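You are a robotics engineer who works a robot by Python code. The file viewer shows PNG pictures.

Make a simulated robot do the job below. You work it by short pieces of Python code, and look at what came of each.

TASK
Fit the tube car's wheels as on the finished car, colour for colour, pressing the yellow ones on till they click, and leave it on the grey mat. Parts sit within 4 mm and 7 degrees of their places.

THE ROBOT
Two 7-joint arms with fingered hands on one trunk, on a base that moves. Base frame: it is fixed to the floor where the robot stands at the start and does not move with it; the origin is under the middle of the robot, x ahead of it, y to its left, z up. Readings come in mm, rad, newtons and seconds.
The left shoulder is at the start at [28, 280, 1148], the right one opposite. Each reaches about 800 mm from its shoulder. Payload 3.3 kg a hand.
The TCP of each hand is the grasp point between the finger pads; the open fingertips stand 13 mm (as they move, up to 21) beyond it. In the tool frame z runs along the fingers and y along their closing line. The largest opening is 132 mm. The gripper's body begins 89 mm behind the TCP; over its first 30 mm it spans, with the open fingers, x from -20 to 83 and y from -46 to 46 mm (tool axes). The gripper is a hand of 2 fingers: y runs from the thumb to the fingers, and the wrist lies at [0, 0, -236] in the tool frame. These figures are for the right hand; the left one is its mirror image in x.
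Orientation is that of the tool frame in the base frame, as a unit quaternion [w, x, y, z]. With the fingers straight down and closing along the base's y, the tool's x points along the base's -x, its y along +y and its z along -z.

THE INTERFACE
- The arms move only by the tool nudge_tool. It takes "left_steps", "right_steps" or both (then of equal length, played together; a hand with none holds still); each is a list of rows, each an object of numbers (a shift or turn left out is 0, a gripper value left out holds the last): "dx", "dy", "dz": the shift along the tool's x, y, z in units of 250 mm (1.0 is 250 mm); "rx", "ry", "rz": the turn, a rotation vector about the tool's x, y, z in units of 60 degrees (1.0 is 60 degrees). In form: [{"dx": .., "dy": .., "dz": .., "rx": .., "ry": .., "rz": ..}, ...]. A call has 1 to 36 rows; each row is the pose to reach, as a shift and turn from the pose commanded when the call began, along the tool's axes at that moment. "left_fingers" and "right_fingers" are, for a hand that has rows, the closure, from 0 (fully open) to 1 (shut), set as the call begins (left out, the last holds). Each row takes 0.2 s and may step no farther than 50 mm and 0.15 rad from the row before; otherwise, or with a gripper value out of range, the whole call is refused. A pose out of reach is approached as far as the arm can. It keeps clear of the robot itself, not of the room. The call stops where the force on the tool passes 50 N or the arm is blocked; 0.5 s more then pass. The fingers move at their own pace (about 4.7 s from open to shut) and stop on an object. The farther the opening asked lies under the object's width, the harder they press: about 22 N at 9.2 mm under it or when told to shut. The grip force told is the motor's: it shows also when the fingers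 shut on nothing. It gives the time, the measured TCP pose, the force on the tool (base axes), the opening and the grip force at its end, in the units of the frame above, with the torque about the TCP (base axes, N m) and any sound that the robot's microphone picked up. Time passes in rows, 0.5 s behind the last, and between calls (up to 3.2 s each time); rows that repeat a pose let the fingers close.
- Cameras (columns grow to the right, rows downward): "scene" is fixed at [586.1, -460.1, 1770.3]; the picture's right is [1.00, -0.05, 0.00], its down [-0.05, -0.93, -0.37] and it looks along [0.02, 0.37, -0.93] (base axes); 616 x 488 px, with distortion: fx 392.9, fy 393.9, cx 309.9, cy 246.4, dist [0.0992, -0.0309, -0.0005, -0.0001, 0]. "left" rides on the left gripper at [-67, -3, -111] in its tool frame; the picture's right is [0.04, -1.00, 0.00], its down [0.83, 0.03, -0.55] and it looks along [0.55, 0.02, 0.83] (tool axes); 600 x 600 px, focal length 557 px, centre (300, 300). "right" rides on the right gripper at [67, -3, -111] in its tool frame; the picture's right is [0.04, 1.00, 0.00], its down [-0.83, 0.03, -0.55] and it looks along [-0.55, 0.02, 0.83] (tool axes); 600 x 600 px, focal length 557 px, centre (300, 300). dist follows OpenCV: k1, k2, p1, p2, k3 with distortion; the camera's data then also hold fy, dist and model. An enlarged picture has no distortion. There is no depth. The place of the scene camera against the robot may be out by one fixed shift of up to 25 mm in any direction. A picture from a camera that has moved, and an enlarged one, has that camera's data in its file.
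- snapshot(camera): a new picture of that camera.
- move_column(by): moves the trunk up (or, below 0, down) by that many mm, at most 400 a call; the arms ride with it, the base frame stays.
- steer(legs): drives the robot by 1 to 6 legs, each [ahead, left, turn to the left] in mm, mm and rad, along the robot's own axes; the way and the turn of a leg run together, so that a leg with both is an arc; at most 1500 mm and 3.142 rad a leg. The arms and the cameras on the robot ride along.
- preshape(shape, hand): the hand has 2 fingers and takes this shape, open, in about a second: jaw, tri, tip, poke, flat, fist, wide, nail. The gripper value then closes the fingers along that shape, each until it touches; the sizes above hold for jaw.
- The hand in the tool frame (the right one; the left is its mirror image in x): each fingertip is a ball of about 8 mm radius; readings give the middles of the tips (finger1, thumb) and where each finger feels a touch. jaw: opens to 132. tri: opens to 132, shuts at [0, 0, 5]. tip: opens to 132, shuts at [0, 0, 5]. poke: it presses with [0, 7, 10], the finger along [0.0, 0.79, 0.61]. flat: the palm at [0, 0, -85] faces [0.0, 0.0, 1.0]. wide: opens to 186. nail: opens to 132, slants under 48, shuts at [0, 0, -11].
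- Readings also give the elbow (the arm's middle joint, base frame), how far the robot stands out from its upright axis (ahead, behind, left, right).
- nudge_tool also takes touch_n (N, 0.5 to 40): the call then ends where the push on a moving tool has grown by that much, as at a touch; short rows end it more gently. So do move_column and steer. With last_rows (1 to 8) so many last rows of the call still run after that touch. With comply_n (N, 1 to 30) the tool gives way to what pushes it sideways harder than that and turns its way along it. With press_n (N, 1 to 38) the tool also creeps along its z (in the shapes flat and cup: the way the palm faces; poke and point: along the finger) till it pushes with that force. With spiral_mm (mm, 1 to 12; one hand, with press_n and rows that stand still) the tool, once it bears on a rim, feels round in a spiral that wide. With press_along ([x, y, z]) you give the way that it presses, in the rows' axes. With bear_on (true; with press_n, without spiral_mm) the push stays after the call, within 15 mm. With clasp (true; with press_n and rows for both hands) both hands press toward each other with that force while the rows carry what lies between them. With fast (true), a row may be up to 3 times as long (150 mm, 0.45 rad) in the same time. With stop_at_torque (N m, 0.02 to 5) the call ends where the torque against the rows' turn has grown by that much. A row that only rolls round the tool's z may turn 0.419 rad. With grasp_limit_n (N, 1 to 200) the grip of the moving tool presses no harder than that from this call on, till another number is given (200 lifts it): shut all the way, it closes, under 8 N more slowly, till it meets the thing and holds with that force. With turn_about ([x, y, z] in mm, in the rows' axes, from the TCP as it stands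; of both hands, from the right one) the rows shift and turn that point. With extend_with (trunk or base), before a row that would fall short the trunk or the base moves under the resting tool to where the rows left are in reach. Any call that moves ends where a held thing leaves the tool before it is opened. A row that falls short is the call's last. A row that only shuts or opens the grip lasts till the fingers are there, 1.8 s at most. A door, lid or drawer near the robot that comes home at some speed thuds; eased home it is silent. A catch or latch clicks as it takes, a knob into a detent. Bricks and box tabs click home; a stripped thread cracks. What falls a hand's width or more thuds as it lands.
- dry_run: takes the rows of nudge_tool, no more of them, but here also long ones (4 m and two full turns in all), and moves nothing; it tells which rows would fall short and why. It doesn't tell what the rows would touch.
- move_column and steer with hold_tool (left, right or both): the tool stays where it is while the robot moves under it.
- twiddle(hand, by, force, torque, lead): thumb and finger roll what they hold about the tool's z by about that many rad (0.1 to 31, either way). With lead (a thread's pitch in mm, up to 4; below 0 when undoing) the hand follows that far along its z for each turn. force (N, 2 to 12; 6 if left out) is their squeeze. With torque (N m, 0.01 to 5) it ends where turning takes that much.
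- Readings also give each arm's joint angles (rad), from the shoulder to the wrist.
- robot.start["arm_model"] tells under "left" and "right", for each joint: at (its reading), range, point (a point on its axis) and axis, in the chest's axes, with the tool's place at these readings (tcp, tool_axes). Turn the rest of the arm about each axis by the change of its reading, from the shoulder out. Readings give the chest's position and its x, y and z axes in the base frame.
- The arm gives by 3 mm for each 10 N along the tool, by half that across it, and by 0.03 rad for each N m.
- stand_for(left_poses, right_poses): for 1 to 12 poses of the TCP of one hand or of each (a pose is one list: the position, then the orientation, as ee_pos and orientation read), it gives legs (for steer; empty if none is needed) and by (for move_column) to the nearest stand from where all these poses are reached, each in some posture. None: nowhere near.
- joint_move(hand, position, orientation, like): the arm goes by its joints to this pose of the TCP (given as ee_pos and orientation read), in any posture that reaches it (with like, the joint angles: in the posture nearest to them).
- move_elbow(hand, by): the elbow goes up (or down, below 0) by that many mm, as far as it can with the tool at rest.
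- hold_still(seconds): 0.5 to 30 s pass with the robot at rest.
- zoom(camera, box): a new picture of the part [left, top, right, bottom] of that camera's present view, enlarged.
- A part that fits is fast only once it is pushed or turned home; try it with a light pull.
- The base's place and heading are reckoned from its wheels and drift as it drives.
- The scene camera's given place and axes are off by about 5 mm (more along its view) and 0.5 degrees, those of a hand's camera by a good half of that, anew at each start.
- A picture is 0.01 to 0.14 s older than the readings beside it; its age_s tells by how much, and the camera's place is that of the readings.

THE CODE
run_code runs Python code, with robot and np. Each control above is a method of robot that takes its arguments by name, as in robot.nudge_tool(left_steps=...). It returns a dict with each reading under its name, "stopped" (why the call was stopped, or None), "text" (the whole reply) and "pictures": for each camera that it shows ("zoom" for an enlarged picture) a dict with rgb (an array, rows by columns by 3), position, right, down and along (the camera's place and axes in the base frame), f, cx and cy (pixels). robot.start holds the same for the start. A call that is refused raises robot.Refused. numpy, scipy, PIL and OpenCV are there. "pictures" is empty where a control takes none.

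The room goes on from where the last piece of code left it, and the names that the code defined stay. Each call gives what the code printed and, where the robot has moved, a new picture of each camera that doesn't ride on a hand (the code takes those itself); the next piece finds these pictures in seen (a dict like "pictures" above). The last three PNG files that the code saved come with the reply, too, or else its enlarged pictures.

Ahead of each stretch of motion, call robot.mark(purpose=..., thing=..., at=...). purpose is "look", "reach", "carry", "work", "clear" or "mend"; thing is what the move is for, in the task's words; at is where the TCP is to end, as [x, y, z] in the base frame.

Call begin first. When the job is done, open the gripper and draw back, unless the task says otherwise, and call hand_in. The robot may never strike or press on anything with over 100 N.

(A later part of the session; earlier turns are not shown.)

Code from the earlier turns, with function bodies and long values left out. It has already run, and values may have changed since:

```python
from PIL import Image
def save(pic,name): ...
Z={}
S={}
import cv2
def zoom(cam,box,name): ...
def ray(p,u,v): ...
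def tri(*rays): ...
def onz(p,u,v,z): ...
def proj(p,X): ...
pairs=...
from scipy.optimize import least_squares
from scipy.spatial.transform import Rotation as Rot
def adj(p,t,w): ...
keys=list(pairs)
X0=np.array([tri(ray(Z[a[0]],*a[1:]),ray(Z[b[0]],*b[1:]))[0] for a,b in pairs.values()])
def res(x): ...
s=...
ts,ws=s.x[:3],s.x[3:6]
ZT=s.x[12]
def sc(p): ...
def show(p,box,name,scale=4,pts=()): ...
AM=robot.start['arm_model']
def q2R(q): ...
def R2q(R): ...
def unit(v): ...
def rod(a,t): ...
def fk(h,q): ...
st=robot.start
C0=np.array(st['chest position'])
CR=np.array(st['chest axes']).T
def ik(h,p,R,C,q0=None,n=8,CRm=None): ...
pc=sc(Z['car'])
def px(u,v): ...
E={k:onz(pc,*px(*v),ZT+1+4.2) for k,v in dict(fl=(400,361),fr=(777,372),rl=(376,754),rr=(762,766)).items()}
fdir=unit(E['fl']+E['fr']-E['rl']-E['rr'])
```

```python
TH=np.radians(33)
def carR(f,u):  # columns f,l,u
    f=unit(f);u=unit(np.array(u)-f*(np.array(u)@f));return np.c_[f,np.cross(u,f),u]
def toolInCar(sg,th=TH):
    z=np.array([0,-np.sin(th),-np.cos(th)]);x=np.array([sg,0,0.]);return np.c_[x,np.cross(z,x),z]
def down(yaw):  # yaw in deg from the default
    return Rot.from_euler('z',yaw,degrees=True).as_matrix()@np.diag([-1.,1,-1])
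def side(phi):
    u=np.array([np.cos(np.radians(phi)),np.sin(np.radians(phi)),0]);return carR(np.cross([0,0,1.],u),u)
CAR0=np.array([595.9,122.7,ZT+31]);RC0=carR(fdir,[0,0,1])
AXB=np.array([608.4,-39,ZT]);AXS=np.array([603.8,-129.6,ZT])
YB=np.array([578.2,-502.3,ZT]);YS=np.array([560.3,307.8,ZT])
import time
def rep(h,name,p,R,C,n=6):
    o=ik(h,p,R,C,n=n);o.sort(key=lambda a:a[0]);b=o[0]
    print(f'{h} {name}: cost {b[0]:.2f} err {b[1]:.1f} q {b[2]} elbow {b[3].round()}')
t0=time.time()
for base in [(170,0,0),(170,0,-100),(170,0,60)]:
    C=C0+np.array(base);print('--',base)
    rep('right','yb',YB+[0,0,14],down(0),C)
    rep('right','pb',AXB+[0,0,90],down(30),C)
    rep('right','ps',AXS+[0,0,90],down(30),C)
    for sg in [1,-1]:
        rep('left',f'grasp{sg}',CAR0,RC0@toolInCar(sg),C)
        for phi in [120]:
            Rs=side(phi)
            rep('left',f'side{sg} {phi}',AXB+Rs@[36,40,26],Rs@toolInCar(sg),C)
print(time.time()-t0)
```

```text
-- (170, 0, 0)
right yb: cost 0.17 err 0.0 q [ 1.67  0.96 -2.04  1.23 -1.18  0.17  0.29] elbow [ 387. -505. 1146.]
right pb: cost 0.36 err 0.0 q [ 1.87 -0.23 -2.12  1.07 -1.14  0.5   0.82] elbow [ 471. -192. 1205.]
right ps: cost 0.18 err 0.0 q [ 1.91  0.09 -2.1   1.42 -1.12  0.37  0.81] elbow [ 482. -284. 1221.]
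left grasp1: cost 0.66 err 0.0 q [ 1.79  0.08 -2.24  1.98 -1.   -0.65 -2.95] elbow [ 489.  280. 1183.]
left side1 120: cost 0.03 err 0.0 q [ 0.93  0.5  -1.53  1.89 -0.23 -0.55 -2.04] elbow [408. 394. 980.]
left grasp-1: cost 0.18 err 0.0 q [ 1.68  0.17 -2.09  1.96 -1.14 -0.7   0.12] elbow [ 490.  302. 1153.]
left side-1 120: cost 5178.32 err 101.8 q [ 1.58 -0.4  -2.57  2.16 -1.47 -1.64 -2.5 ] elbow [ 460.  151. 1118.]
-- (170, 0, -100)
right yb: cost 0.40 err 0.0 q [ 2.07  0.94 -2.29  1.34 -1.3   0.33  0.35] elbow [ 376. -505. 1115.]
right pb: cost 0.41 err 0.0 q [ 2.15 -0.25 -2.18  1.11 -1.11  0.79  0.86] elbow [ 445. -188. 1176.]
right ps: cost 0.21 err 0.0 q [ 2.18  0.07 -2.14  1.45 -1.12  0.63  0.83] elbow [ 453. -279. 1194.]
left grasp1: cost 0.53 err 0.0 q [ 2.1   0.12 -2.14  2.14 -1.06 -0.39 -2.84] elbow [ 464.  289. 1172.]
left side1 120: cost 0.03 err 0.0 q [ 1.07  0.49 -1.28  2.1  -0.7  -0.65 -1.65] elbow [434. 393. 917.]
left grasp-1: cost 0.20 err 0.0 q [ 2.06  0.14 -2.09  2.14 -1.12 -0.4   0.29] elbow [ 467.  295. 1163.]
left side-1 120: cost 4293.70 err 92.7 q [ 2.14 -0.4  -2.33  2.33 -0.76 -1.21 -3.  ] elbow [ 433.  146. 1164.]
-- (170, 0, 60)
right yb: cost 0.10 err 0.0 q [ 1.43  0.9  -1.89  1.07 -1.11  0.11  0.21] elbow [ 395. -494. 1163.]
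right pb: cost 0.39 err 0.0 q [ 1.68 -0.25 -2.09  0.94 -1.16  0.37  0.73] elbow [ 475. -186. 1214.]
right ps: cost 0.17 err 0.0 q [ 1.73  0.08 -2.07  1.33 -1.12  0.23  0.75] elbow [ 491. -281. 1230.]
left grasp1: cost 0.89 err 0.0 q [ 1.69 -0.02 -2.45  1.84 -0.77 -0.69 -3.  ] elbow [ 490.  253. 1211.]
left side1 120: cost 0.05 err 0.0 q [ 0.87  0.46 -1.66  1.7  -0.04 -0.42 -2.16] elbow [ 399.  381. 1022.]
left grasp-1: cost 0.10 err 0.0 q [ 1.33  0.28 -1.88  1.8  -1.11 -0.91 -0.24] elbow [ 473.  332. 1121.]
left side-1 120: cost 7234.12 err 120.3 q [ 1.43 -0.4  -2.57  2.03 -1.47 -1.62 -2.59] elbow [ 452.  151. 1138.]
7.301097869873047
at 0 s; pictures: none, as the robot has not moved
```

```python
LAST=dict(robot.start)
def upd(r):
    global LAST; LAST=r; return r
def pose(h,r=None):
    r=r or LAST; return np.array(r[h+'_ee_pos'],float),q2R(r[h+'_orientation'])
def snap(cam,name):
    r=robot.snapshot(camera=cam);S[name]=r['pictures'][cam];save(S[name],name+'.png')
    if cam!='scene': S[name]['tool']=pose(cam); S[name]['tips']=LAST[cam+'_fingertips']
    return S[name]
def zoom(cam,box,name):
    r=robot.zoom(camera=cam,box=[int(v) for v in box]); Z[name]=r['pictures']['zoom']; save(Z[name],f'z{name}.png')
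    if cam!='scene': Z[name]['tool']=pose(cam); Z[name]['tips']=LAST[cam+'_fingertips']
    return Z[name]
C=C0+[170,0,0]
for phi in [110,120,135]:
    Rs=side(phi)
    for nm,p in [('big',AXB+Rs@[36,40,26]),('small',AXS+Rs@[-30,40,26]),('smallup',AXS+Rs@[-30,120,26])]:
        o=ik('left',p,Rs@toolInCar(-1),C,q0=[0.93,.5,-1.53,1.89,-.23,-.55,1.1],n=1)[0];print(phi,nm,round(o[1],1),o[2],o[3])
for y in [250,300]: rep('right','ys',YS+[0,0,14],down(30),C+[0,y,0])
robot.mark(purpose='reach',thing='big yellow wheel',at=[578,-502,772])
r=upd(robot.steer(legs=[[170,0,0]]));print(r['text'])
snap('right','right1');snap('left','left1')
```

```text
110 big 0.0 [ 0.77  0.5  -1.18  1.79 -0.57 -0.33  0.93] [386.36 394.35 955.93]
110 small 0.0 [ 0.94  0.23 -1.26  1.39 -0.55 -0.23  0.92] [430.53 317.39 973.99]
110 smallup 0.0 [ 1.13  0.27 -1.28  1.58 -0.66 -0.29  1.2 ] [ 457.92  330.78 1022.85]
120 big 0.0 [ 0.65  0.45 -1.13  1.88 -0.46 -0.59  0.91] [364.48 381.98 930.5 ]
120 small 0.0 [ 0.83  0.24 -1.24  1.55 -0.43 -0.49  0.96] [411.21 321.36 951.74]
120 smallup 0.0 [ 1.05  0.27 -1.25  1.72 -0.64 -0.57  1.29] [ 446.92  329.54 1001.88]
135 big 0.0 [ 0.54  0.34 -1.25  1.93 -0.02 -0.9   0.72] [343.21 350.84 904.38]
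135 small 0.0 [ 0.72  0.2  -1.31  1.68 -0.11 -0.84  0.89] [387.34 308.18 926.59]
135 smallup 0.0 [ 0.95  0.2  -1.26  1.85 -0.55 -0.98  1.37] [433.4  308.8  976.14]
right ys: cost 214.52 err 20.7 q [ 1.48 -0.4  -1.71  0.8  -1.37 -0.03  0.68] elbow [ 453.  108. 1110.]
right ys: cost 0.51 err 0.0 q [ 1.63 -0.34 -2.03  1.02 -1.18  0.26  0.88] elbow [ 465.  138. 1142.]
time: 2.3
left_ee_pos: [621.6, 138.7, 1108.1]
left_orientation: [-0.002, 0.0, 1.0, 0.0]
left_contact_force: [0.1, 0.0, -1.3]
left_wrist_torque: [0.0, 0.01, 0.0]
left_grip_width: 132.1
left_grip_force: 0.2
left_shape: jaw
left_fingertips: [[-0.3, 74.2, 5.1], [-0.1, -75.2, 4.9]]
left_joint angles: [2.531, -0.178, -2.548, 1.044, -1.115, 1.321, -2.094]
left_elbow: [390.7, 215.2, 1361.3]
right_ee_pos: [597.1, -205.3, 1082.1]
right_orientation: [-0.002, 0.0, 1.0, -0.001]
right_contact_force: [0.5, -0.2, 1.0]
right_wrist_torque: [0.02, 0.01, 0.02]
right_grip_width: 132.1
right_grip_force: 0.0
right_shape: jaw
right_fingertips: [[0.3, 74.1, 5.2], [0.6, -74.2, 4.1]]
right_joint angles: [2.463, 0.175, -2.166, 1.318, -1.463, 0.897, 0.929]
right_elbow: [400.8, -309.5, 1353.5]
trunk travel left (down, up): [-430.0, 331.0]
robot x, y, heading: [169.5, 6.6, 0.003]
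stands out: [543.0, 287.0, 340.0, 383.0]
chest position: [184.7, -0.7, 1148.7]
chest axes: [[0.999, -0.0005, -0.0447], [0.0005, 1.0, 0.0005], [0.0447, -0.0005, 0.999]]
at 2 s; pictures: scene, right1.png, left1.png
```

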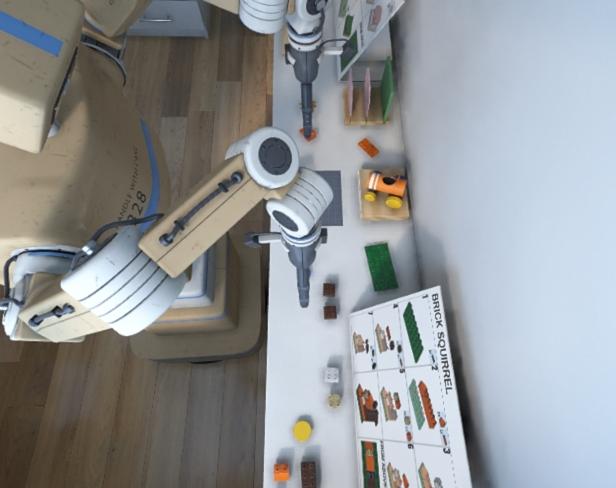

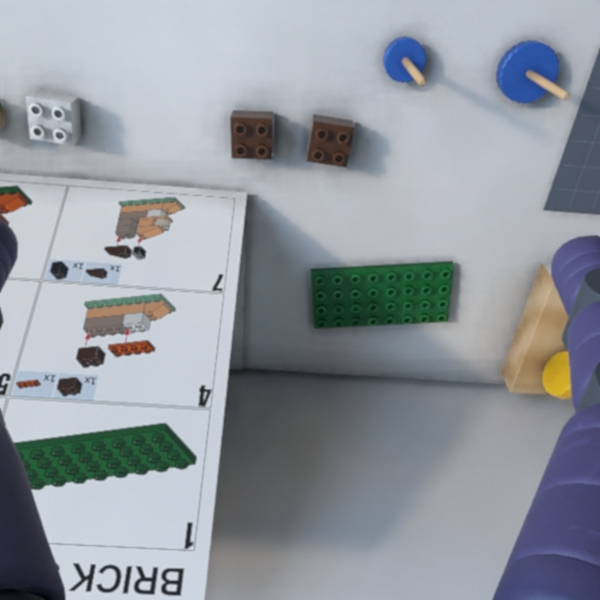

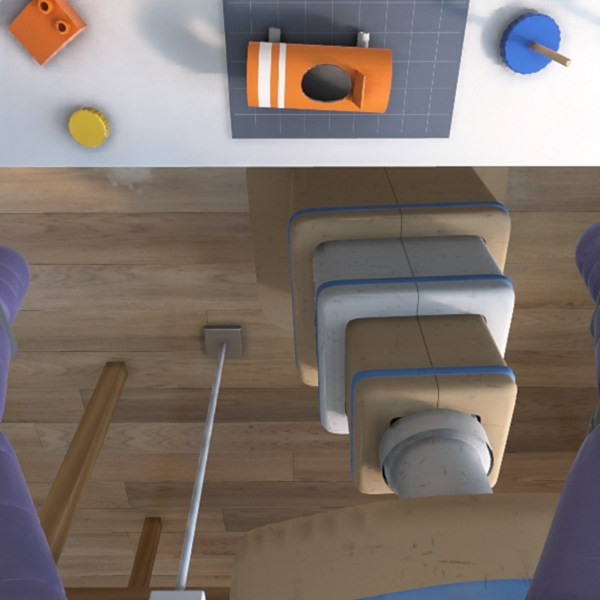

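```python
zoom('left',[220,0,400,180],'l1');zoom('left',[440,0,600,160],'l2');zoom('right',[375,25,575,225],'r5')
for k,nm in [('l1',E),('l2',dict(tip=AXB+[0,0,77],base=AXB+[0,0,11])),('r5',dict(tip=AXB+[0,0,77],base=AXB+[0,0,11],stip=AXS+[0,0,77],sbase=AXS+[0,0,11],mat=[717.5,6.1,758.6]))]:
    print(k,{a:proj(Z[k],b) for a,b in nm.items()})
```

```text
l1 {'fl': array([194.82, 350.99]), 'fr': array([201.43,  91.48]), 'rl': array([471.18, 364.65]), 'rr': array([499.1 , 106.66])}
l2 {'tip': array([512.07, 234.29]), 'base': array([375.47, 166.87])}
r5 {'tip': array([574.26, 210.61]), 'base': array([464.98, 144.01]), 'stip': array([144.17, 169.09]), 'sbase': array([ 93.25, 107.51]), 'mat': array([508.01, 552.55])}
at 2 s; pictures: zl1.png, zl2.png, zr5.png
```

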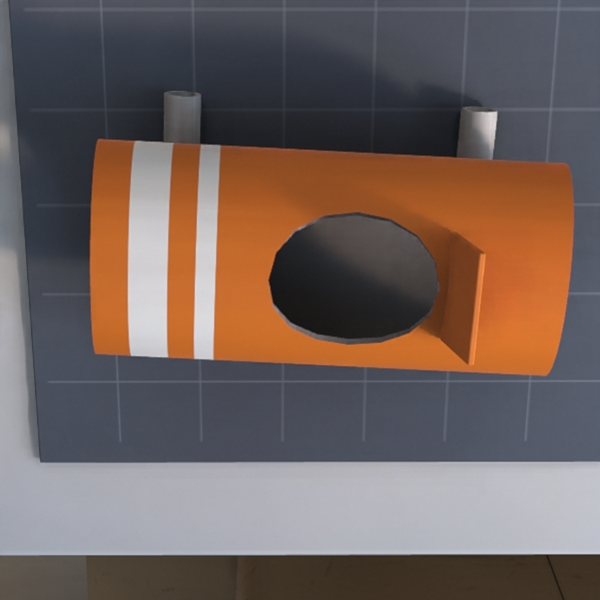

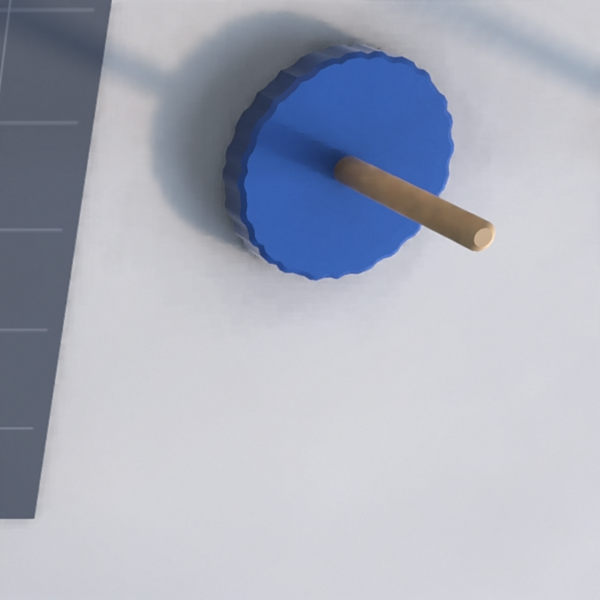

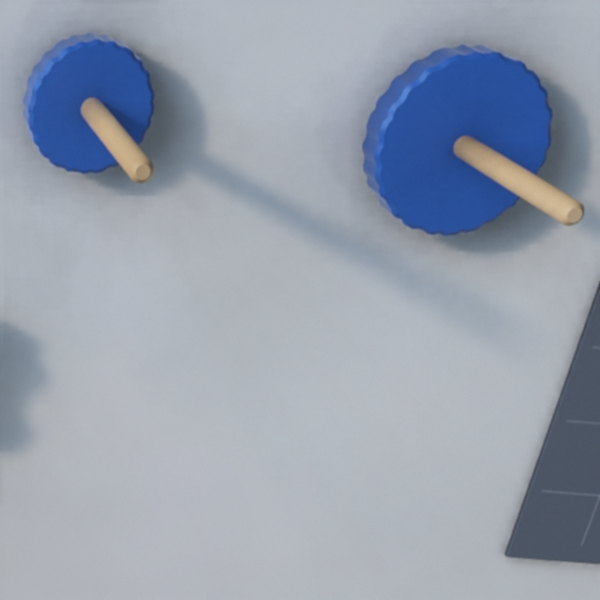

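```python
from scipy.spatial.transform import Slerp
from scipy.interpolate import PchipInterpolator
CMD={h:pose(h) for h in ['left','right']}
def traj(h,wps,n,ease=True):
    p0,R0=CMD[h];P=[p0]+[np.array(w[0],float) for w in wps];Rs=[R0]+[w[1] for w in wps]
    d=[max(np.linalg.norm(P[i+1]-P[i])/50,Rot.from_matrix(Rs[i].T@Rs[i+1]).magnitude()/0.15,1e-3) for i in range(len(wps))]
    s=np.r_[0,np.cumsum(d)];s/=s[-1]
    t=np.arange(1,n+1)/n
    if ease: t=0.35*t+0.65*(t*t*(3-2*t))
    t=np.clip(t,0,1)
    return list(zip(PchipInterpolator(s,np.array(P))(t),Slerp(s,Rot.from_matrix(Rs))(t).as_matrix()))
def rows(h,T):
    p0,R0=CMD[h];out=[]
    for p,R in T:
        d=R0.T@(p-p0)/250;w=Rot.from_matrix(R0.T@R).as_rotvec()/np.radians(60)
        out.append(dict(zip(['dx','dy','dz','rx','ry','rz'],map(float,np.r_[d,w]))))
    return out
def okT(h,T,vm,wm):
    T=[CMD[h]]+T
    return all(np.linalg.norm(b[0]-a[0])<=vm and Rot.from_matrix(a[1].T@b[1]).magnitude()<=wm for a,b in zip(T,T[1:]))
def brief(r):
    print('t',r['time'],'stopped:',r['stopped'])
    for h in ['left','right']:
        print(h,r[h+'_ee_pos'],r[h+'_orientation'],'F',r[h+'_contact_force'],'T',r[h+'_wrist_torque'],'w',r[h+'_grip_width'],'g',r[h+'_grip_force'],r[h+'_fingertips'],'q',r[h+'_joint angles'],'| cmd',CMD[h][0])
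    std=('time','left_ee','left_ori','left_contact_force:','left_wrist_torque:','left_grip','left_shape','left_fingertips','left_joint','left_elbow','right_ee','right_ori','right_contact_force:','right_wrist_torque:','right_grip','right_shape','right_fingertips','right_joint','right_elbow','trunk travel','stands out','chest axes')
    print('\n'.join(l for l in r['text'].split('\n') if not l.startswith(std)))
def move(left=None,right=None,n=None,vm=40,wm=0.14,dry=False,lw=None,rw=None,hold=0,ease=True,**kw):
    W={h:w for h,w in [('left',left),('right',right)] if w is not None}
    if n is None:
        for n in range(1,60):
            if all(okT(h,traj(h,w,n,ease),vm,wm) for h,w in W.items()): break
    T={h:traj(h,w,n,ease) for h,w in W.items()}
    a={h+'_steps':rows(h,t+[t[-1]]*hold) for h,t in T.items()}
    if dry:
        r=robot.dry_run(**a);print(n,r['text']);return r
    if lw is not None: a['left_fingers']=float(np.clip(1-lw/132,0,1))
    if rw is not None: a['right_fingers']=float(np.clip(1-rw/132,0,1))
    r=upd(robot.nudge_tool(**a,**kw))
    for h in W:
        if r['stopped'] or 'press_n' in kw or 'comply_n' in kw: CMD[h]=(pose(h)[0],T[h][-1][1] if 'comply_n' not in kw else pose(h)[1])
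        else: CMD[h]=T[h][-1]
    brief(r);return r
RG=RC0@toolInCar(-1)
PG=CAR0+3*fdir+[0,2,0]
Lpre=(PG-60*RG[:,2],RG);Rpre=(YB+[0,0,60],down(0))
move(left=[Lpre],right=[Rpre],dry=True)
```

```text
15 every row is in reach
left fingertips at the last pose, as now bent (base frame): [[503.0, 136.0, 796.0], [627.0, 125.0, 877.0]]
right fingertips at the last pose, as now bent (base frame): [[576.0, -427.0, 813.0], [576.0, -575.0, 813.0]]
at 2 s; pictures: scene
```

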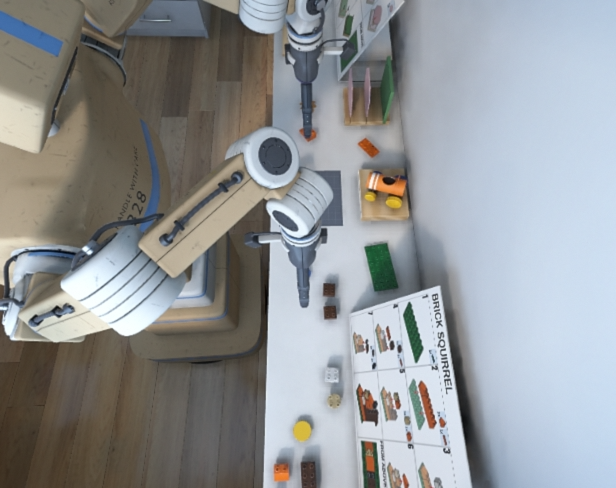

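```python
robot.mark(purpose='reach',thing='big yellow wheel (right hand) and tube car (left hand)',at=[578,-502,772])
r=move(left=[Lpre],right=[Rpre],lw=53,rw=53)
snap('right','right2');snap('left','left2');zoom('scene',[255,130,345,220],'s2')
```

```text
t 6.4 stopped: None
left [562.4, 129.6, 840.1] [0.193, -0.647, 0.708, -0.209] F [0.0, -0.1, -0.4] T [0.0, -0.03, -0.05] w 53.0 g 0.1 [[-0.5, 34.2, 5.6], [-0.6, -34.8, 5.4]] q [1.887, 0.103, -2.086, 2.232, -1.272, -0.593, 0.463] | cmd [563.61 130.53 838.9 ]
right [575.7, -500.9, 817.6] [-0.001, 0.0, 1.0, -0.001] F [0.2, 0.1, -0.4] T [-0.01, 0.02, 0.01] w 53.1 g 0.1 [[-0.3, 34.0, 5.0], [0.4, -35.2, 4.8]] q [1.916, 0.976, -2.222, 1.356, -1.215, 0.246, 0.372] | cmd [ 578.2  -502.3   817.58]
left joints allow a turn about the tool's z of: [3.491, -2.443]
right joints allow a turn about the tool's z of: [2.793, -3.491]
robot x, y, heading: [169.2, 6.6, 0.003]
chest position: [182.2, -2.2, 1148.4]
at 6 s; pictures: scene, right2.png, left2.png, zs2.png
```

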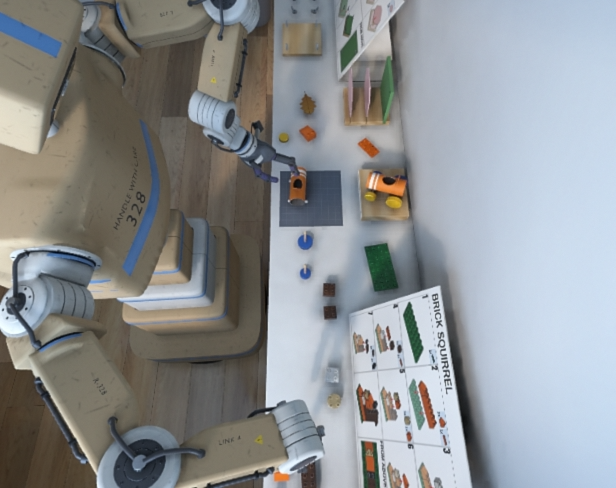

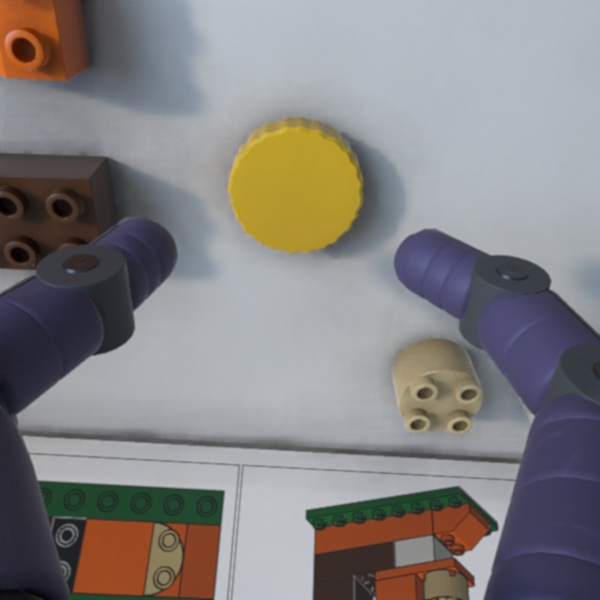

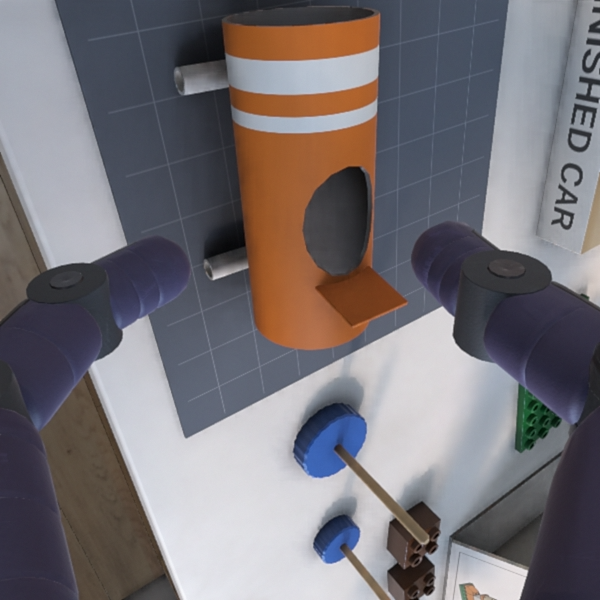

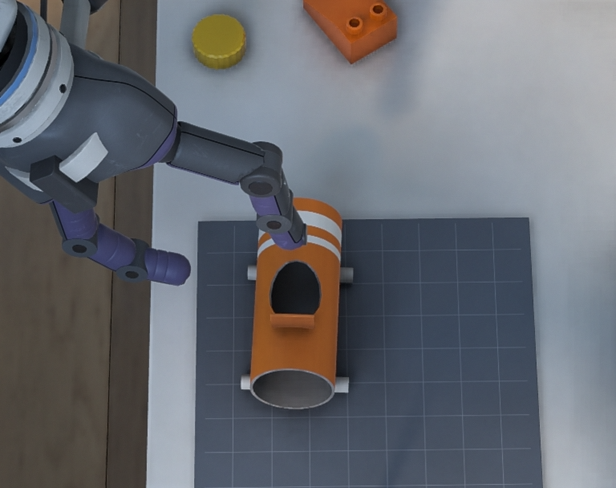

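```python
def intool(p):
    t,R=p['tool'];q=dict(p);q['position']=R.T@(p['position']-t)
    for k in ['right','down','along']: q[k]=R.T@np.array(p[k])
    return q
def onplane(p,u,v,X,n):
    o,d=ray(p,u,v);n=np.array(n,float);return o+d*((np.array(X)-o)@n)/(d@n)
for k in ['right0','right1','right2','left1','left2']:
    if 'tool' in S[k]:
        q=intool(S[k]);print(k,q['position'],q['right'].round(4).tolist(),q['along'].round(4).tolist())
qr=intool(S['right2']);ql=intool(S['left2'])
print('tips proj',proj(qr,S['right2']['tips']),proj(ql,S['left2']['tips']))
for x in [9,10,11]:
    print(x,[onplane(qr,u,v,[x,0,0],[1,0,0]) for u,v in [(511,272),(81,262),(612,372)]],[onplane(ql,u,v,[-x,0,0],[1,0,0]) for u,v in [(66,277),(505,268)]])
zoom('scene',[235,135,305,195],'s3')
show(Z['s3'],(0,0,616,488),'s3.png',2)
zoom('right',[0,150,300,450],'f1');zoom('right',[350,180,600,430],'f2')
```

```text
right1 [  66.85   -2.93 -112.53] [0.0397, 0.9992, -0.001] [-0.553, 0.0228, 0.833]
right2 [  66.72   -3.32 -111.96] [0.0401, 0.9992, -0.0024] [-0.5531, 0.0242, 0.8328]
left1 [ -66.26   -3.1  -110.97] [0.0403, -0.9992, 0.0022] [0.5529, 0.024, 0.8329]
left2 [ -67.25   -2.07 -112.11] [0.0428, -0.999, 0.002] [0.5497, 0.0252, 0.8349]
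tips proj [[441.22 268.03]
 [154.46 256.26]] [[164.17 267.89]
 [448.87 257.61]]
9 [array([  9.  ,  43.35, -11.91]), array([  9.  , -45.13, -13.71]), array([  9.  ,  49.86, -43.22])] [array([ -9.  ,  49.89, -11.75]), array([ -9.  , -40.84, -14.49])]
10 [array([ 10.  ,  42.54, -13.64]), array([ 10.  , -44.41, -15.41]), array([ 10.  ,  48.94, -44.41])] [array([-10.  ,  49.  , -13.47]), array([-10.  , -40.17, -16.17])]
11 [array([ 11.  ,  41.73, -15.38]), array([ 11.  , -43.68, -17.11]), array([ 11.  ,  48.02, -45.6 ])] [array([-11.  ,  48.11, -15.19]), array([-11.  , -39.51, -17.84])]
at 6 s; pictures: s3.png, zf1.png, zf2.png
```

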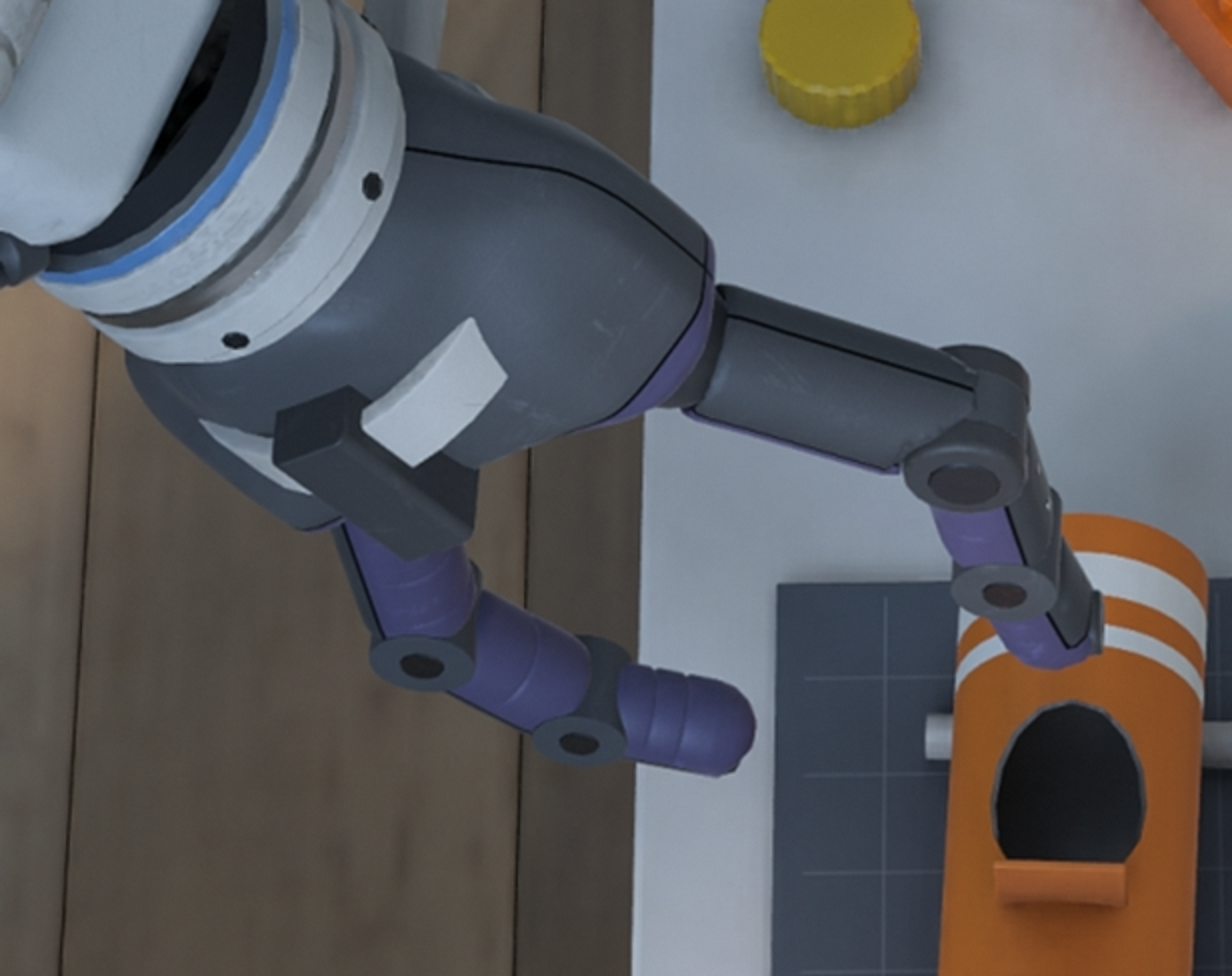

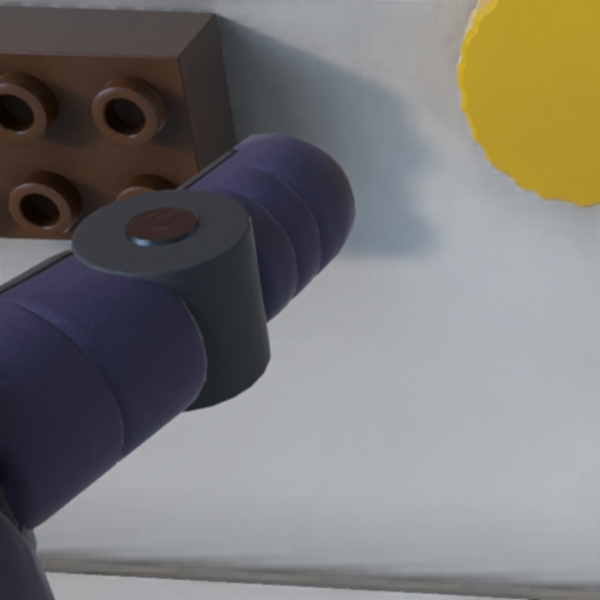

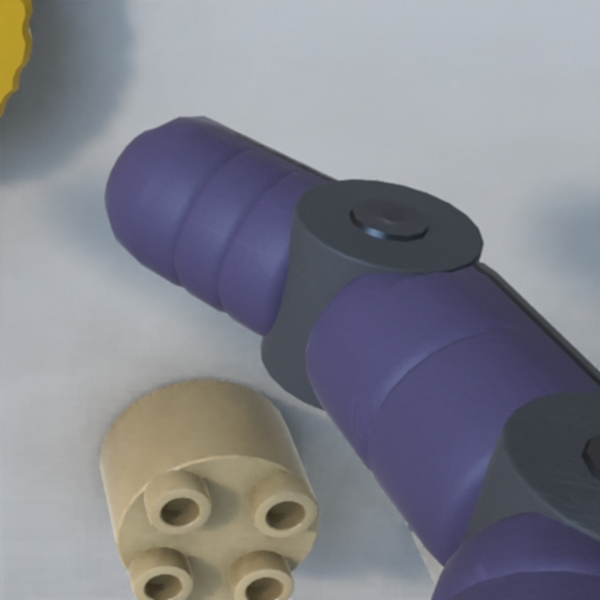

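View /workdir/runs/start0/s3.png

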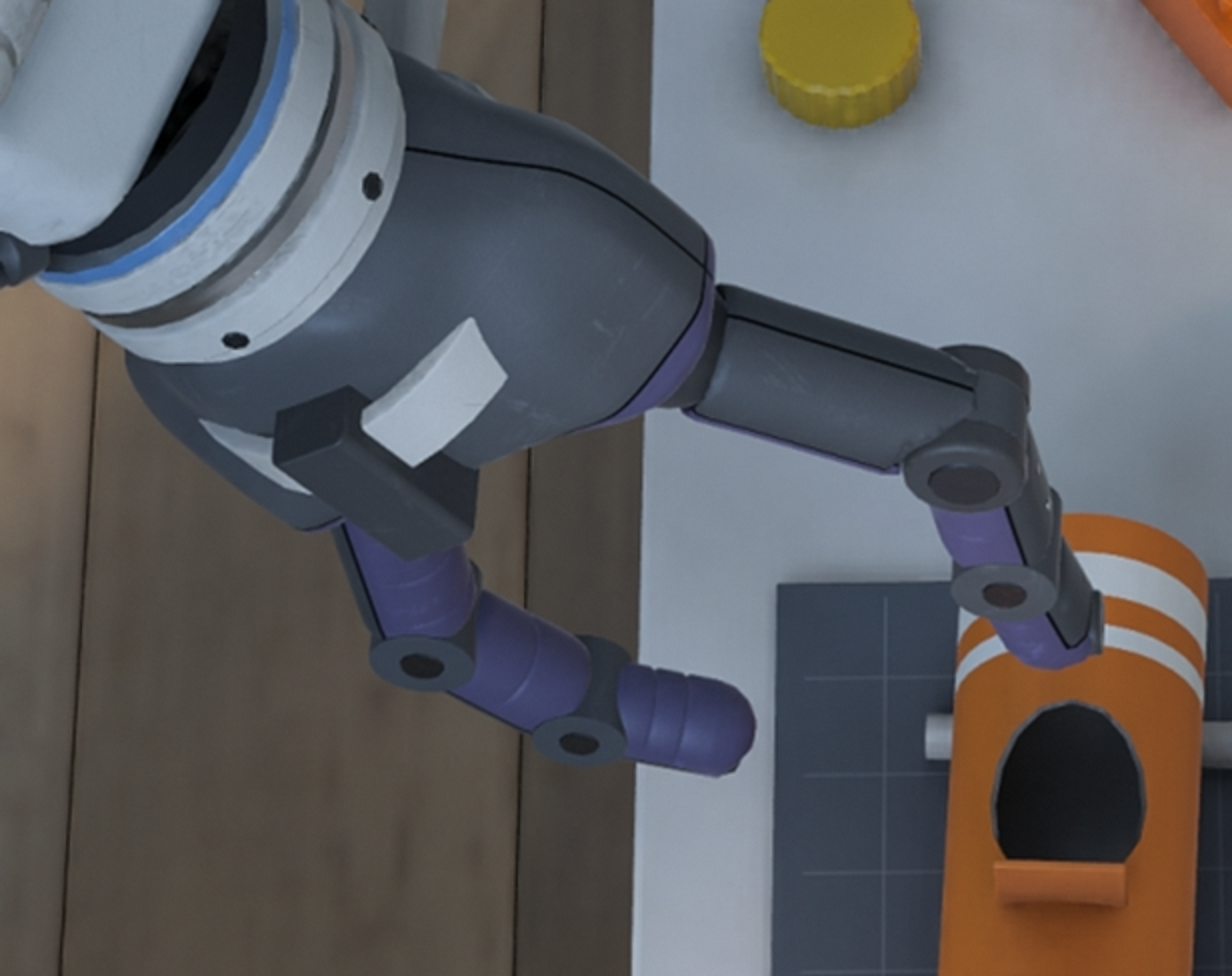

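```python
from scipy.ndimage import map_coordinates,gaussian_filter
from PIL import ImageDraw
NOM={'right':dict(position=np.array([67,-3,-111.5]),right=unit([0.04,0.9992,-0.001]),along=unit([-0.553,0.023,0.833])),
     'left':dict(position=np.array([-67,-3,-111.2]),right=unit([0.041,-0.9992,0.001]),along=unit([0.552,0.024,0.8335]))}
for h in NOM:
    n=NOM[h];n['right']=unit(n['right']-n['along']*(n['right']@n['along']));n['down']=np.cross(n['along'],n['right'])
def edge_pts(p,uv,nrm,w=6,sig=1.0,chan=None):
    im=gaussian_filter(p['rgb'].astype(float),(sig,sig,0))
    if chan is not None: im=chan(im)[...,None]
    s=np.arange(-w,w+.01,.25);out=[]
    for a,n in zip(uv,nrm):
        q=a+s[:,None]*n
        if q.min()<1 or q[:,0].max()>im.shape[1]-2 or q[:,1].max()>im.shape[0]-2: out.append([np.nan]*3);continue
        v=np.stack([map_coordinates(im[...,c],[q[:,1],q[:,0]],order=1) for c in range(im.shape[2])],1)
        g=np.linalg.norm(np.gradient(gaussian_filter(v,(2,0)),axis=0),axis=1)*4;i=g.argmax()
        out.append([*q[i],g[i]] if 1<i<len(s)-2 else [np.nan]*3)
    return np.array(out)
def overlay(p,name,curves=(),pts=(),sc_=1.5):
    im=Image.fromarray(p['rgb']);im=im.resize((int(im.width*sc_),int(im.height*sc_)),Image.BICUBIC);d=ImageDraw.Draw(im)
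    for c in curves:
        c=(np.array(c)+.5)*sc_; d.line([tuple(a) for a in c],fill=(0,255,0),width=1)
    for a in pts:
        if np.isfinite(a[0]): x,y=(a[0]+.5)*sc_,(a[1]+.5)*sc_; d.ellipse([x-1,y-1,x+1,y+1],fill=(255,0,0))
    if name: im.save(name)
    return im
def camT(h,p,cal=None):
    q=dict(p);q.update(NOM[h]);c=CAL[h] if cal is None else cal;return adj(q,c[:3],c[3:])
CAL={'left':np.zeros(6),'right':np.zeros(6)}
ims=[];TIP={}
for h,k,(u,v),a0,a1 in [('right','tr1',(428,263),100,290),('right','tr2',(143,251),-110,70),('left','tl1',(156,270),-100,80),('left','tl2',(446,256),110,290)]:
    p=zoom(h,[u-60,v-60,u+60,v+60],k);c=np.array([300.,300]);rad=170
    for w in [30,12]:
        a=np.radians(np.linspace(a0+35,a1-15,40)) if a0>0 else np.radians(np.linspace(a0+15,a1-35,40));n=np.c_[np.cos(a),np.sin(a)]
        e=edge_pts(p,c+rad*n,n,w,2);e=e[np.isfinite(e[:,0])]
        s=least_squares(lambda x:np.linalg.norm(e[:,:2]-x[:2],axis=1)-x[2],[*c,rad],loss='soft_l1');c,rad=s.x[:2],s.x[2]
    q=camT(h,p);D=np.array([ray(q,*a[:2])[1] for a in e]);o=q['position']
    s=least_squares(lambda X:np.linalg.norm(np.cross(X-o,D),axis=1)-8,o+135*ray(q,*c)[1],loss='soft_l1',f_scale=.1)
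    TIP[k]=(h,e);print(k,s.x,np.std(s.fun))
    ims.append(overlay(p,None,pts=e,sc_=.8))
def grid(ims,name,nc=2):
    w,h=max(i.width for i in ims),max(i.height for i in ims);G=Image.new('RGB',(w*nc,h*((len(ims)+nc-1)//nc)))
    for i,m in enumerate(ims):G.paste(m,(i%nc*w,i//nc*h))
    G.save(name)
zoom('right',[205,95,385,275],'yb');zoom('left',[110,0,470,360],'l3')
grid(ims,'tips.png')
```

```text
tr1 [ 1.29 30.62  5.65] 0.102572994802696
tr2 [  5.13 -36.18  -1.76] 0.11697578595899888
tl1 [ 1.34 35.15  7.57] 0.25202102512667457
tl2 [ -5.18 -33.11  -3.28] 0.09649360900457896
at 6 s; pictures: zyb.png, zl3.png, tips.png
```

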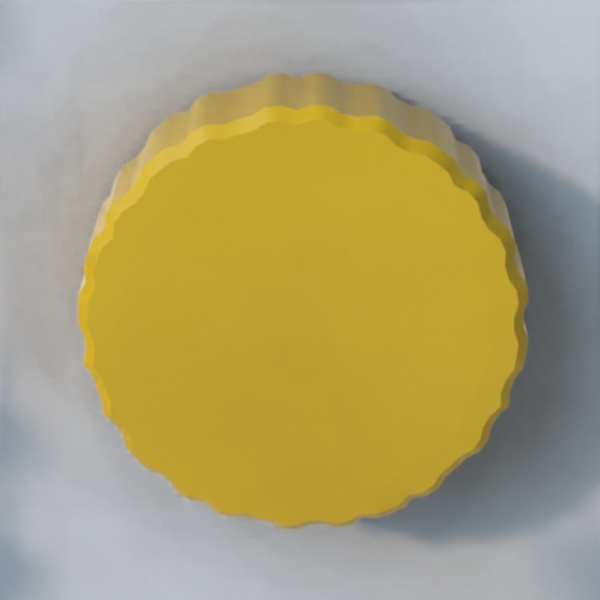

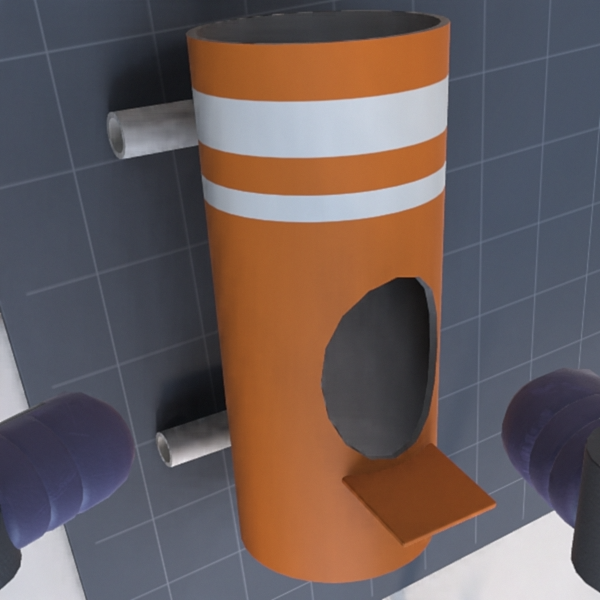

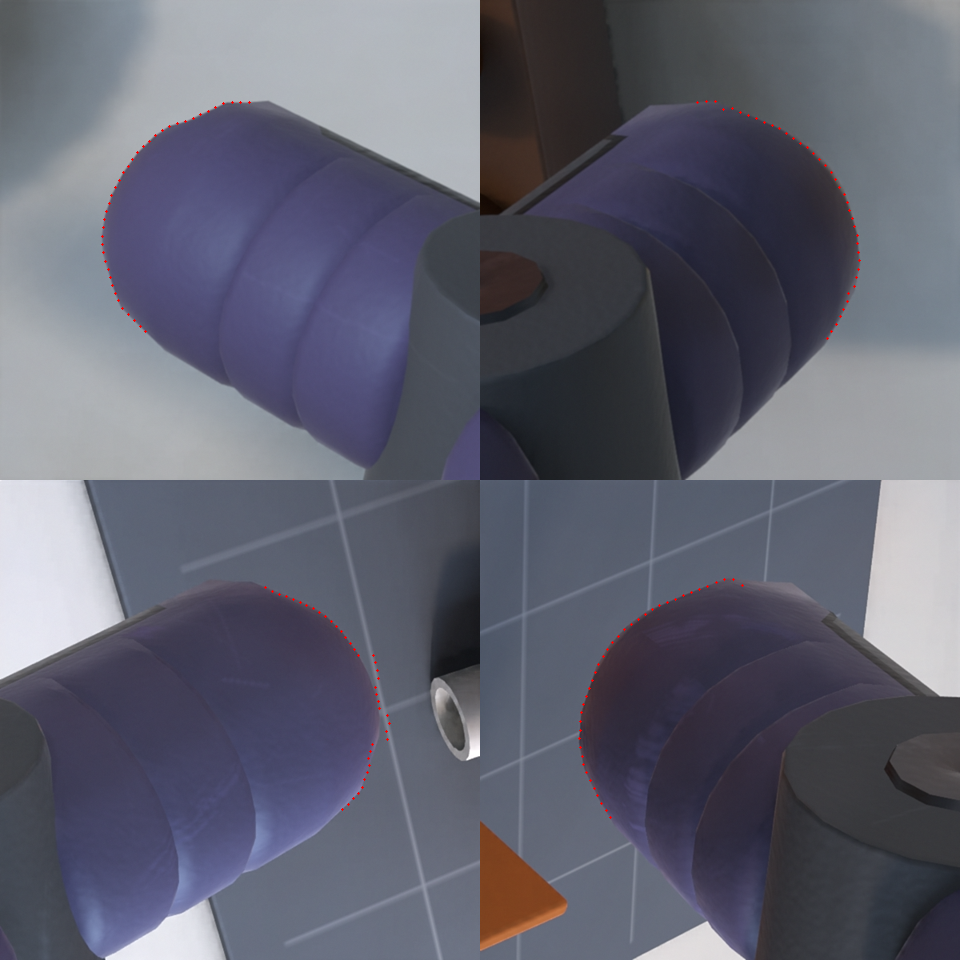

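```python
TIPX={'tr1':[0,34.1,5],'tr2':[0,-35.0,5],'tl1':[0,34.1,5.2],'tl2':[0,-34.9,5.2]}
def tipres(h,c):
    r=[]
    for k,(hh,e) in TIP.items():
        if hh!=h: continue
        q=camT(h,Z[k],c);D=np.array([ray(q,*a[:2])[1] for a in e]);r.append((np.linalg.norm(np.cross(TIPX[k]-q['position'],D),axis=1)-8)/0.5)
    return np.concatenate(r+[c[:3]/3,c[3:]/0.004])
for h in CAL:
    s=least_squares(lambda c:tipres(h,c),np.zeros(6),loss='soft_l1',x_scale=[1,1,1,.002,.002,.002]);CAL[h]=s.x;print(h,s.x[:3],np.degrees(s.x[3:]),np.std(s.fun[:-6])*.5)
def camW(h,p,cal=None,dp=None):
    q=camT(h,p,cal);t,R=p['tool']
    # average the reading with the pose implied by the picture
    n=NOM[h];Rn=np.c_[n['right'],n['down'],n['along']];R2=Rot.from_matrix(np.c_[p['right'],p['down'],p['along']]@Rn.T).as_matrix();t2=p['position']-R2@n['position']
    R=Rot.from_matrix([R,R2]).mean().as_matrix();t=(t+t2)/2
    if dp is not None: t=t+dp[:3];R=Rot.from_rotvec(dp[3:]).as_matrix()@R
    q['position']=t+R@q['position'];q['toolW']=(t,R)
    for k in ['right','down','along']: q[k]=R@q[k]
    return q
def circ(c,ax,r,a=None):
    ax=unit(ax);e1=unit(np.cross(ax,[0.3,0.5,0.81]) if abs(ax@unit([0.3,0.5,0.81]))<.99 else np.cross(ax,[1,0,0]));e2=np.cross(ax,e1)
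    a=np.linspace(0,2*np.pi,73) if a is None else a
    return np.array(c)+r*(np.cos(a)[:,None]*e1+np.sin(a)[:,None]*e2)
def rays(p,uv):
    uv=np.atleast_2d(np.array(uv,float))[:,:2];d=p['along']+np.outer((uv[:,0]-p['cx'])/p['f'],p['right'])+np.outer((uv[:,1]-p['cy'])/p['f'],p['down'])
    return d/np.linalg.norm(d,axis=1)[:,None]
def r_circ(p,uv,c,ax,r):  # signed pixel distance to a projected circle
    uv=np.atleast_2d(np.array(uv,float))[:,:2];P=proj(p,circ(c,ax,r,np.linspace(0,2*np.pi,721)));M=(P[1:]+P[:-1])/2;T=P[1:]-P[:-1];T/=np.linalg.norm(T,axis=1)[:,None]
    i=((uv[:,None]-M[None])**2).sum(2).argmin(1);d=uv-M[i];return d[:,0]*T[i,1]-d[:,1]*T[i,0]
def r_cyl(p,uv,c,ax,r):  # pixel distance to a cylinder's silhouette
    D=rays(p,uv);n=np.cross(D,unit(ax));n/=np.linalg.norm(n,axis=1)[:,None];v=np.array(c)-p['position']
    return (np.abs(n@v)-r)*p['f']/(v@p['along'])
def sil(p,a,b,r):
    a=np.array(a,float);b=np.array(b,float);ax=unit(b-a);v=p['position']-a;v=v-ax*(v@ax);d=np.linalg.norm(v);v/=d;w=np.cross(ax,v);c=r/d
    return [proj(p,np.array([a,b])+r*(c*v+s*np.sqrt(1-c*c)*w)) for s in (1,-1)]
G=dict(R=22.,L=50.,wb=33.25,su=26.,sl=28.25,sr=4.1,s1=42.,s2=34.,s3=28.,s4=24.)
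def carcurves(p,t,R,g=None):
    g=g or G;f,l,u=R.T;C=[proj(p,circ(t+x*f,f,g['R'])) for x in (g['L'],-g['L'],g['s1'],g['s4'])]+sil(p,t+g['L']*f,t-g['L']*f,g['R'])
    for x in (1,-1):
        c=t+x*g['wb']*f-g['su']*u;C+=sil(p,c+g['sl']*l,c-g['sl']*l,g['sr'])+[proj(p,circ(c+s*g['sl']*l,l,g['sr'])) for s in (1,-1)]
    return C
def carres(p,obs,t,R,g):
    f,l,u=R.T;r=[]
    for k,uv in obs.items():
        if len(uv)==0: continue
        if k=='tube': r.append(r_cyl(p,uv,t,f,g['R']))
        elif k in('nose','tail'): r.append(r_circ(p,uv,t+(g['L'] if k=='nose' else -g['L'])*f,f,g['R']))
        elif k in('s1','s2','s3','s4'): r.append(r_circ(p,uv,t+g[k]*f,f,g['R']))
        else:
            c=t+(1 if k[0]=='F' else -1)*g['wb']*f-g['su']*u
            if k[1]=='s': r.append(r_cyl(p,uv,c,l,g['sr']))
            else:
                c=c+(1 if k[1]=='l' else -1)*g['sl']*l
                r.append(r_circ(p,uv,c,l,g['sr']) if k[2:]=='c' else (proj(p,c)-uv))
    return np.concatenate(r)
OBS={'l3':dict(tube=[(209,230),(217,310),(226,400),(236,500),(442,230),(440,300),(438,400),(190,65),(449,50)],nose=[(200,41),(250,43),(320,42),(380,38),(430,31),(250,16),(320,11),(400,11)],
 s1=[(220,98),(270,100),(320,100),(380,96),(430,85)],s2=[(220,151),(270,157),(320,157),(380,148),(430,133)],s4=[(230,213),(270,221),(320,222),(380,213),(425,199)],Fl=(115.5,135),Rl=(163.5,450),Fs=[(150,105),(180,101),(150,154),(185,148)],Rs=[(190,421),(215,413),(190,462),(220,451)]),
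 'l1':dict(tube=[(260,147),(350,152),(520,161),(260,362),(400,368),(520,374)],nose=[(92,200),(90,260),(90,320)],tail=[(573,200),(569,270),(560,330)],s1=[(130,200),(128,260),(128,320)],s4=[(217,200),(215,260),(214,320)],Fr=(182.5,94),Rr=(479.5,109.5),Fs=[(164,120),(201,120)],Rs=[(460,135),(495,135)]),
 'car':{k:[px(*a) for a in v] if isinstance(v,list) else px(*v) for k,v in dict(tube=[(431,350),(424,480),(415,660),(731,330),(724,500),(717,700)],tail=[(555,707),(568,852),(470,722),(650,724),(470,836),(660,838)],nose=[(590,93),(500,108),(680,111)],s1=[(590,139),(500,153),(680,159)],s4=[(585,249),(500,262),(670,269)],Fl=(400,361),Fr=(777,372),Rl=(376,754),Rr=(762,766)).items()}}
gk=list(G)
def fit(x):
    t=x[:3];R=Rot.from_rotvec([0,0,x[3]]).as_matrix()@RC0;g=dict(zip(gk,x[4:14]))
    r=[(x[4:14]-np.array(list(G.values())))/3,x[14:17]/.4,x[17:20]/.002,x[20:23]/.4,x[23:26]/.002,x[26:29]/5]
    r+=[carres(camW('left',Z['l3'],dp=x[14:20]),OBS['l3'],t,R,g),carres(camW('left',Z['l1'],dp=x[20:26]),OBS['l1'],t,R,g),carres(adj(sc(Z['car']),x[26:29],np.zeros(3)),OBS['car'],t,R,g)]
    return np.concatenate(r)
s=least_squares(fit,np.r_[CAR0,0,list(G.values()),np.zeros(15)],loss='soft_l1',x_scale='jac')
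G=dict(zip(gk,s.x[4:14]));CAR1=s.x[:3];RC1=Rot.from_rotvec([0,0,s.x[3]]).as_matrix()@RC0
print(s.cost,CAR1,np.degrees(s.x[3]),{k:round(v,2) for k,v in G.items()},s.x[14:17],np.degrees(s.x[17:20]),s.x[20:23],np.degrees(s.x[23:26]),s.x[26:])
print('mat top',CAR1[2]-G['su']-G['sr'])
q=camW('left',Z['l3'],dp=s.x[14:20]);overlay(q,'o1.png',carcurves(q,CAR1,RC1));tl,Rl=q['toolW']
print('car in tool',Rl.T@(CAR1-tl),(Rl.T@RC1).round(3).tolist())
# yellow wheel outline
def ymask(p,col='y'):
    im=gaussian_filter(p['rgb'].astype(float),(.8,.8,0))
    sco=((im[...,0]+im[...,1])/2-im[...,2])/(im.sum(2)/3+10) if col=='y' else (im[...,2]-im[...,0])/(im.sum(2)/3+10)
    return sco
def outline(p,thr,seed,col='y'):
    m=(ymask(p,col)>thr).astype(np.uint8);cs,_=cv2.findContours(m,cv2.RETR_EXTERNAL,cv2.CHAIN_APPROX_NONE)
    return [c for c in cs if cv2.pointPolygonTest(c,tuple(map(float,seed)),False)>0][0][:,0].astype(float)
def r_disc(p,uv,top,ax,r,hh,ch=0.8):  # signed distance to the outline of a short cylinder; ax points from the top face to the bottom face
    P=np.r_[proj(p,circ(top+ax*ch,ax,r,np.linspace(0,2*np.pi,120))),proj(p,circ(top,ax,r-ch,np.linspace(0,2*np.pi,120))),proj(p,circ(top+ax*(hh-ch),ax,r,np.linspace(0,2*np.pi,120))),proj(p,circ(top+ax*hh,ax,r-ch,np.linspace(0,2*np.pi,120)))]
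    from scipy.spatial import ConvexHull
    e=ConvexHull(P).equations;return (np.array(uv)[:,:2]@e[:,:2].T+e[:,2]).max(1)
q=camW('right',Z['yb']);ob=outline(q,0.12,(300,300))[::6];qs=sc(Z['e']);os_=outline(qs,0.3,(290,253))[::3]
for rad in [20,20.25,20.5,21]:
    s=least_squares(lambda x:r_disc(q,ob,x[:3],np.array([0,0,-1.]),rad,x[3]),[*(YB+[0,0,11]),11],loss='soft_l1')
    s2=least_squares(lambda x:r_disc(qs,os_,np.r_[x[:2],s.x[2]],np.array([0,0,-1.]),x[2],s.x[3]),[*YB[:2],20],loss='soft_l1')
    print(rad,s.x,s.cost,'table',s.x[2]-s.x[3],'scene',s2.x)
overlay(q,'o2.png',[proj(q,circ(s.x[:3]-[0,0,z],[0,0,1],rad)) for z in (.8,s.x[3]-.8)],ob)
```

```text
left [ 0.77 -0.52  0.71] [0.11 0.   0.43] 0.22835501692589025
right [-0.49  3.05 -2.13] [-0.03 -0.02 -0.03] 0.16930395609066795
34.87204824054362 [596.36 124.72 790.76] -0.32301469264430405 {'R': np.float64(21.61), 'L': np.float64(49.91), 'wb': np.float64(32.97), 'su': np.float64(25.29), 'sl': np.float64(28.05), 'sr': np.float64(4.13), 's1': np.float64(42.06), 's2': np.float64(33.98), 's3': np.float64(28.0), 's4': np.float64(23.96)} [-0.07  0.66  0.03] [-0.05  0.01  0.14] [ 0.06 -0.91 -0.  ] [-0.12 -0.06  0.13] [ 0.37  6.08 -4.48]
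mat top 761.3385948802107
car in tool [ 3.02 -2.47 60.49] [[-1.0, -0.006, -0.003], [-0.003, 0.838, -0.545], [0.006, -0.545, -0.838]]
20 [ 574.41 -499.37  777.31   10.01] 244.28620694591197 table 767.2998716789366 scene [ 578.08 -501.34   20.48]
20.25 [ 575.22 -499.35  775.37   10.11] 244.28623017117675 table 765.2596436373834 scene [ 578.04 -501.44   20.52]
20.5 [ 576.03 -499.34  773.43   10.21] 244.2862301711832 table 763.2160135795771 scene [ 578.   -501.53   20.56]
21 [ 577.65 -499.3   769.55   10.42] 244.2862301711865 table 759.128754431647 scene [ 577.93 -501.72   20.64]
at 6 s; pictures: o1.png, o2.png
```

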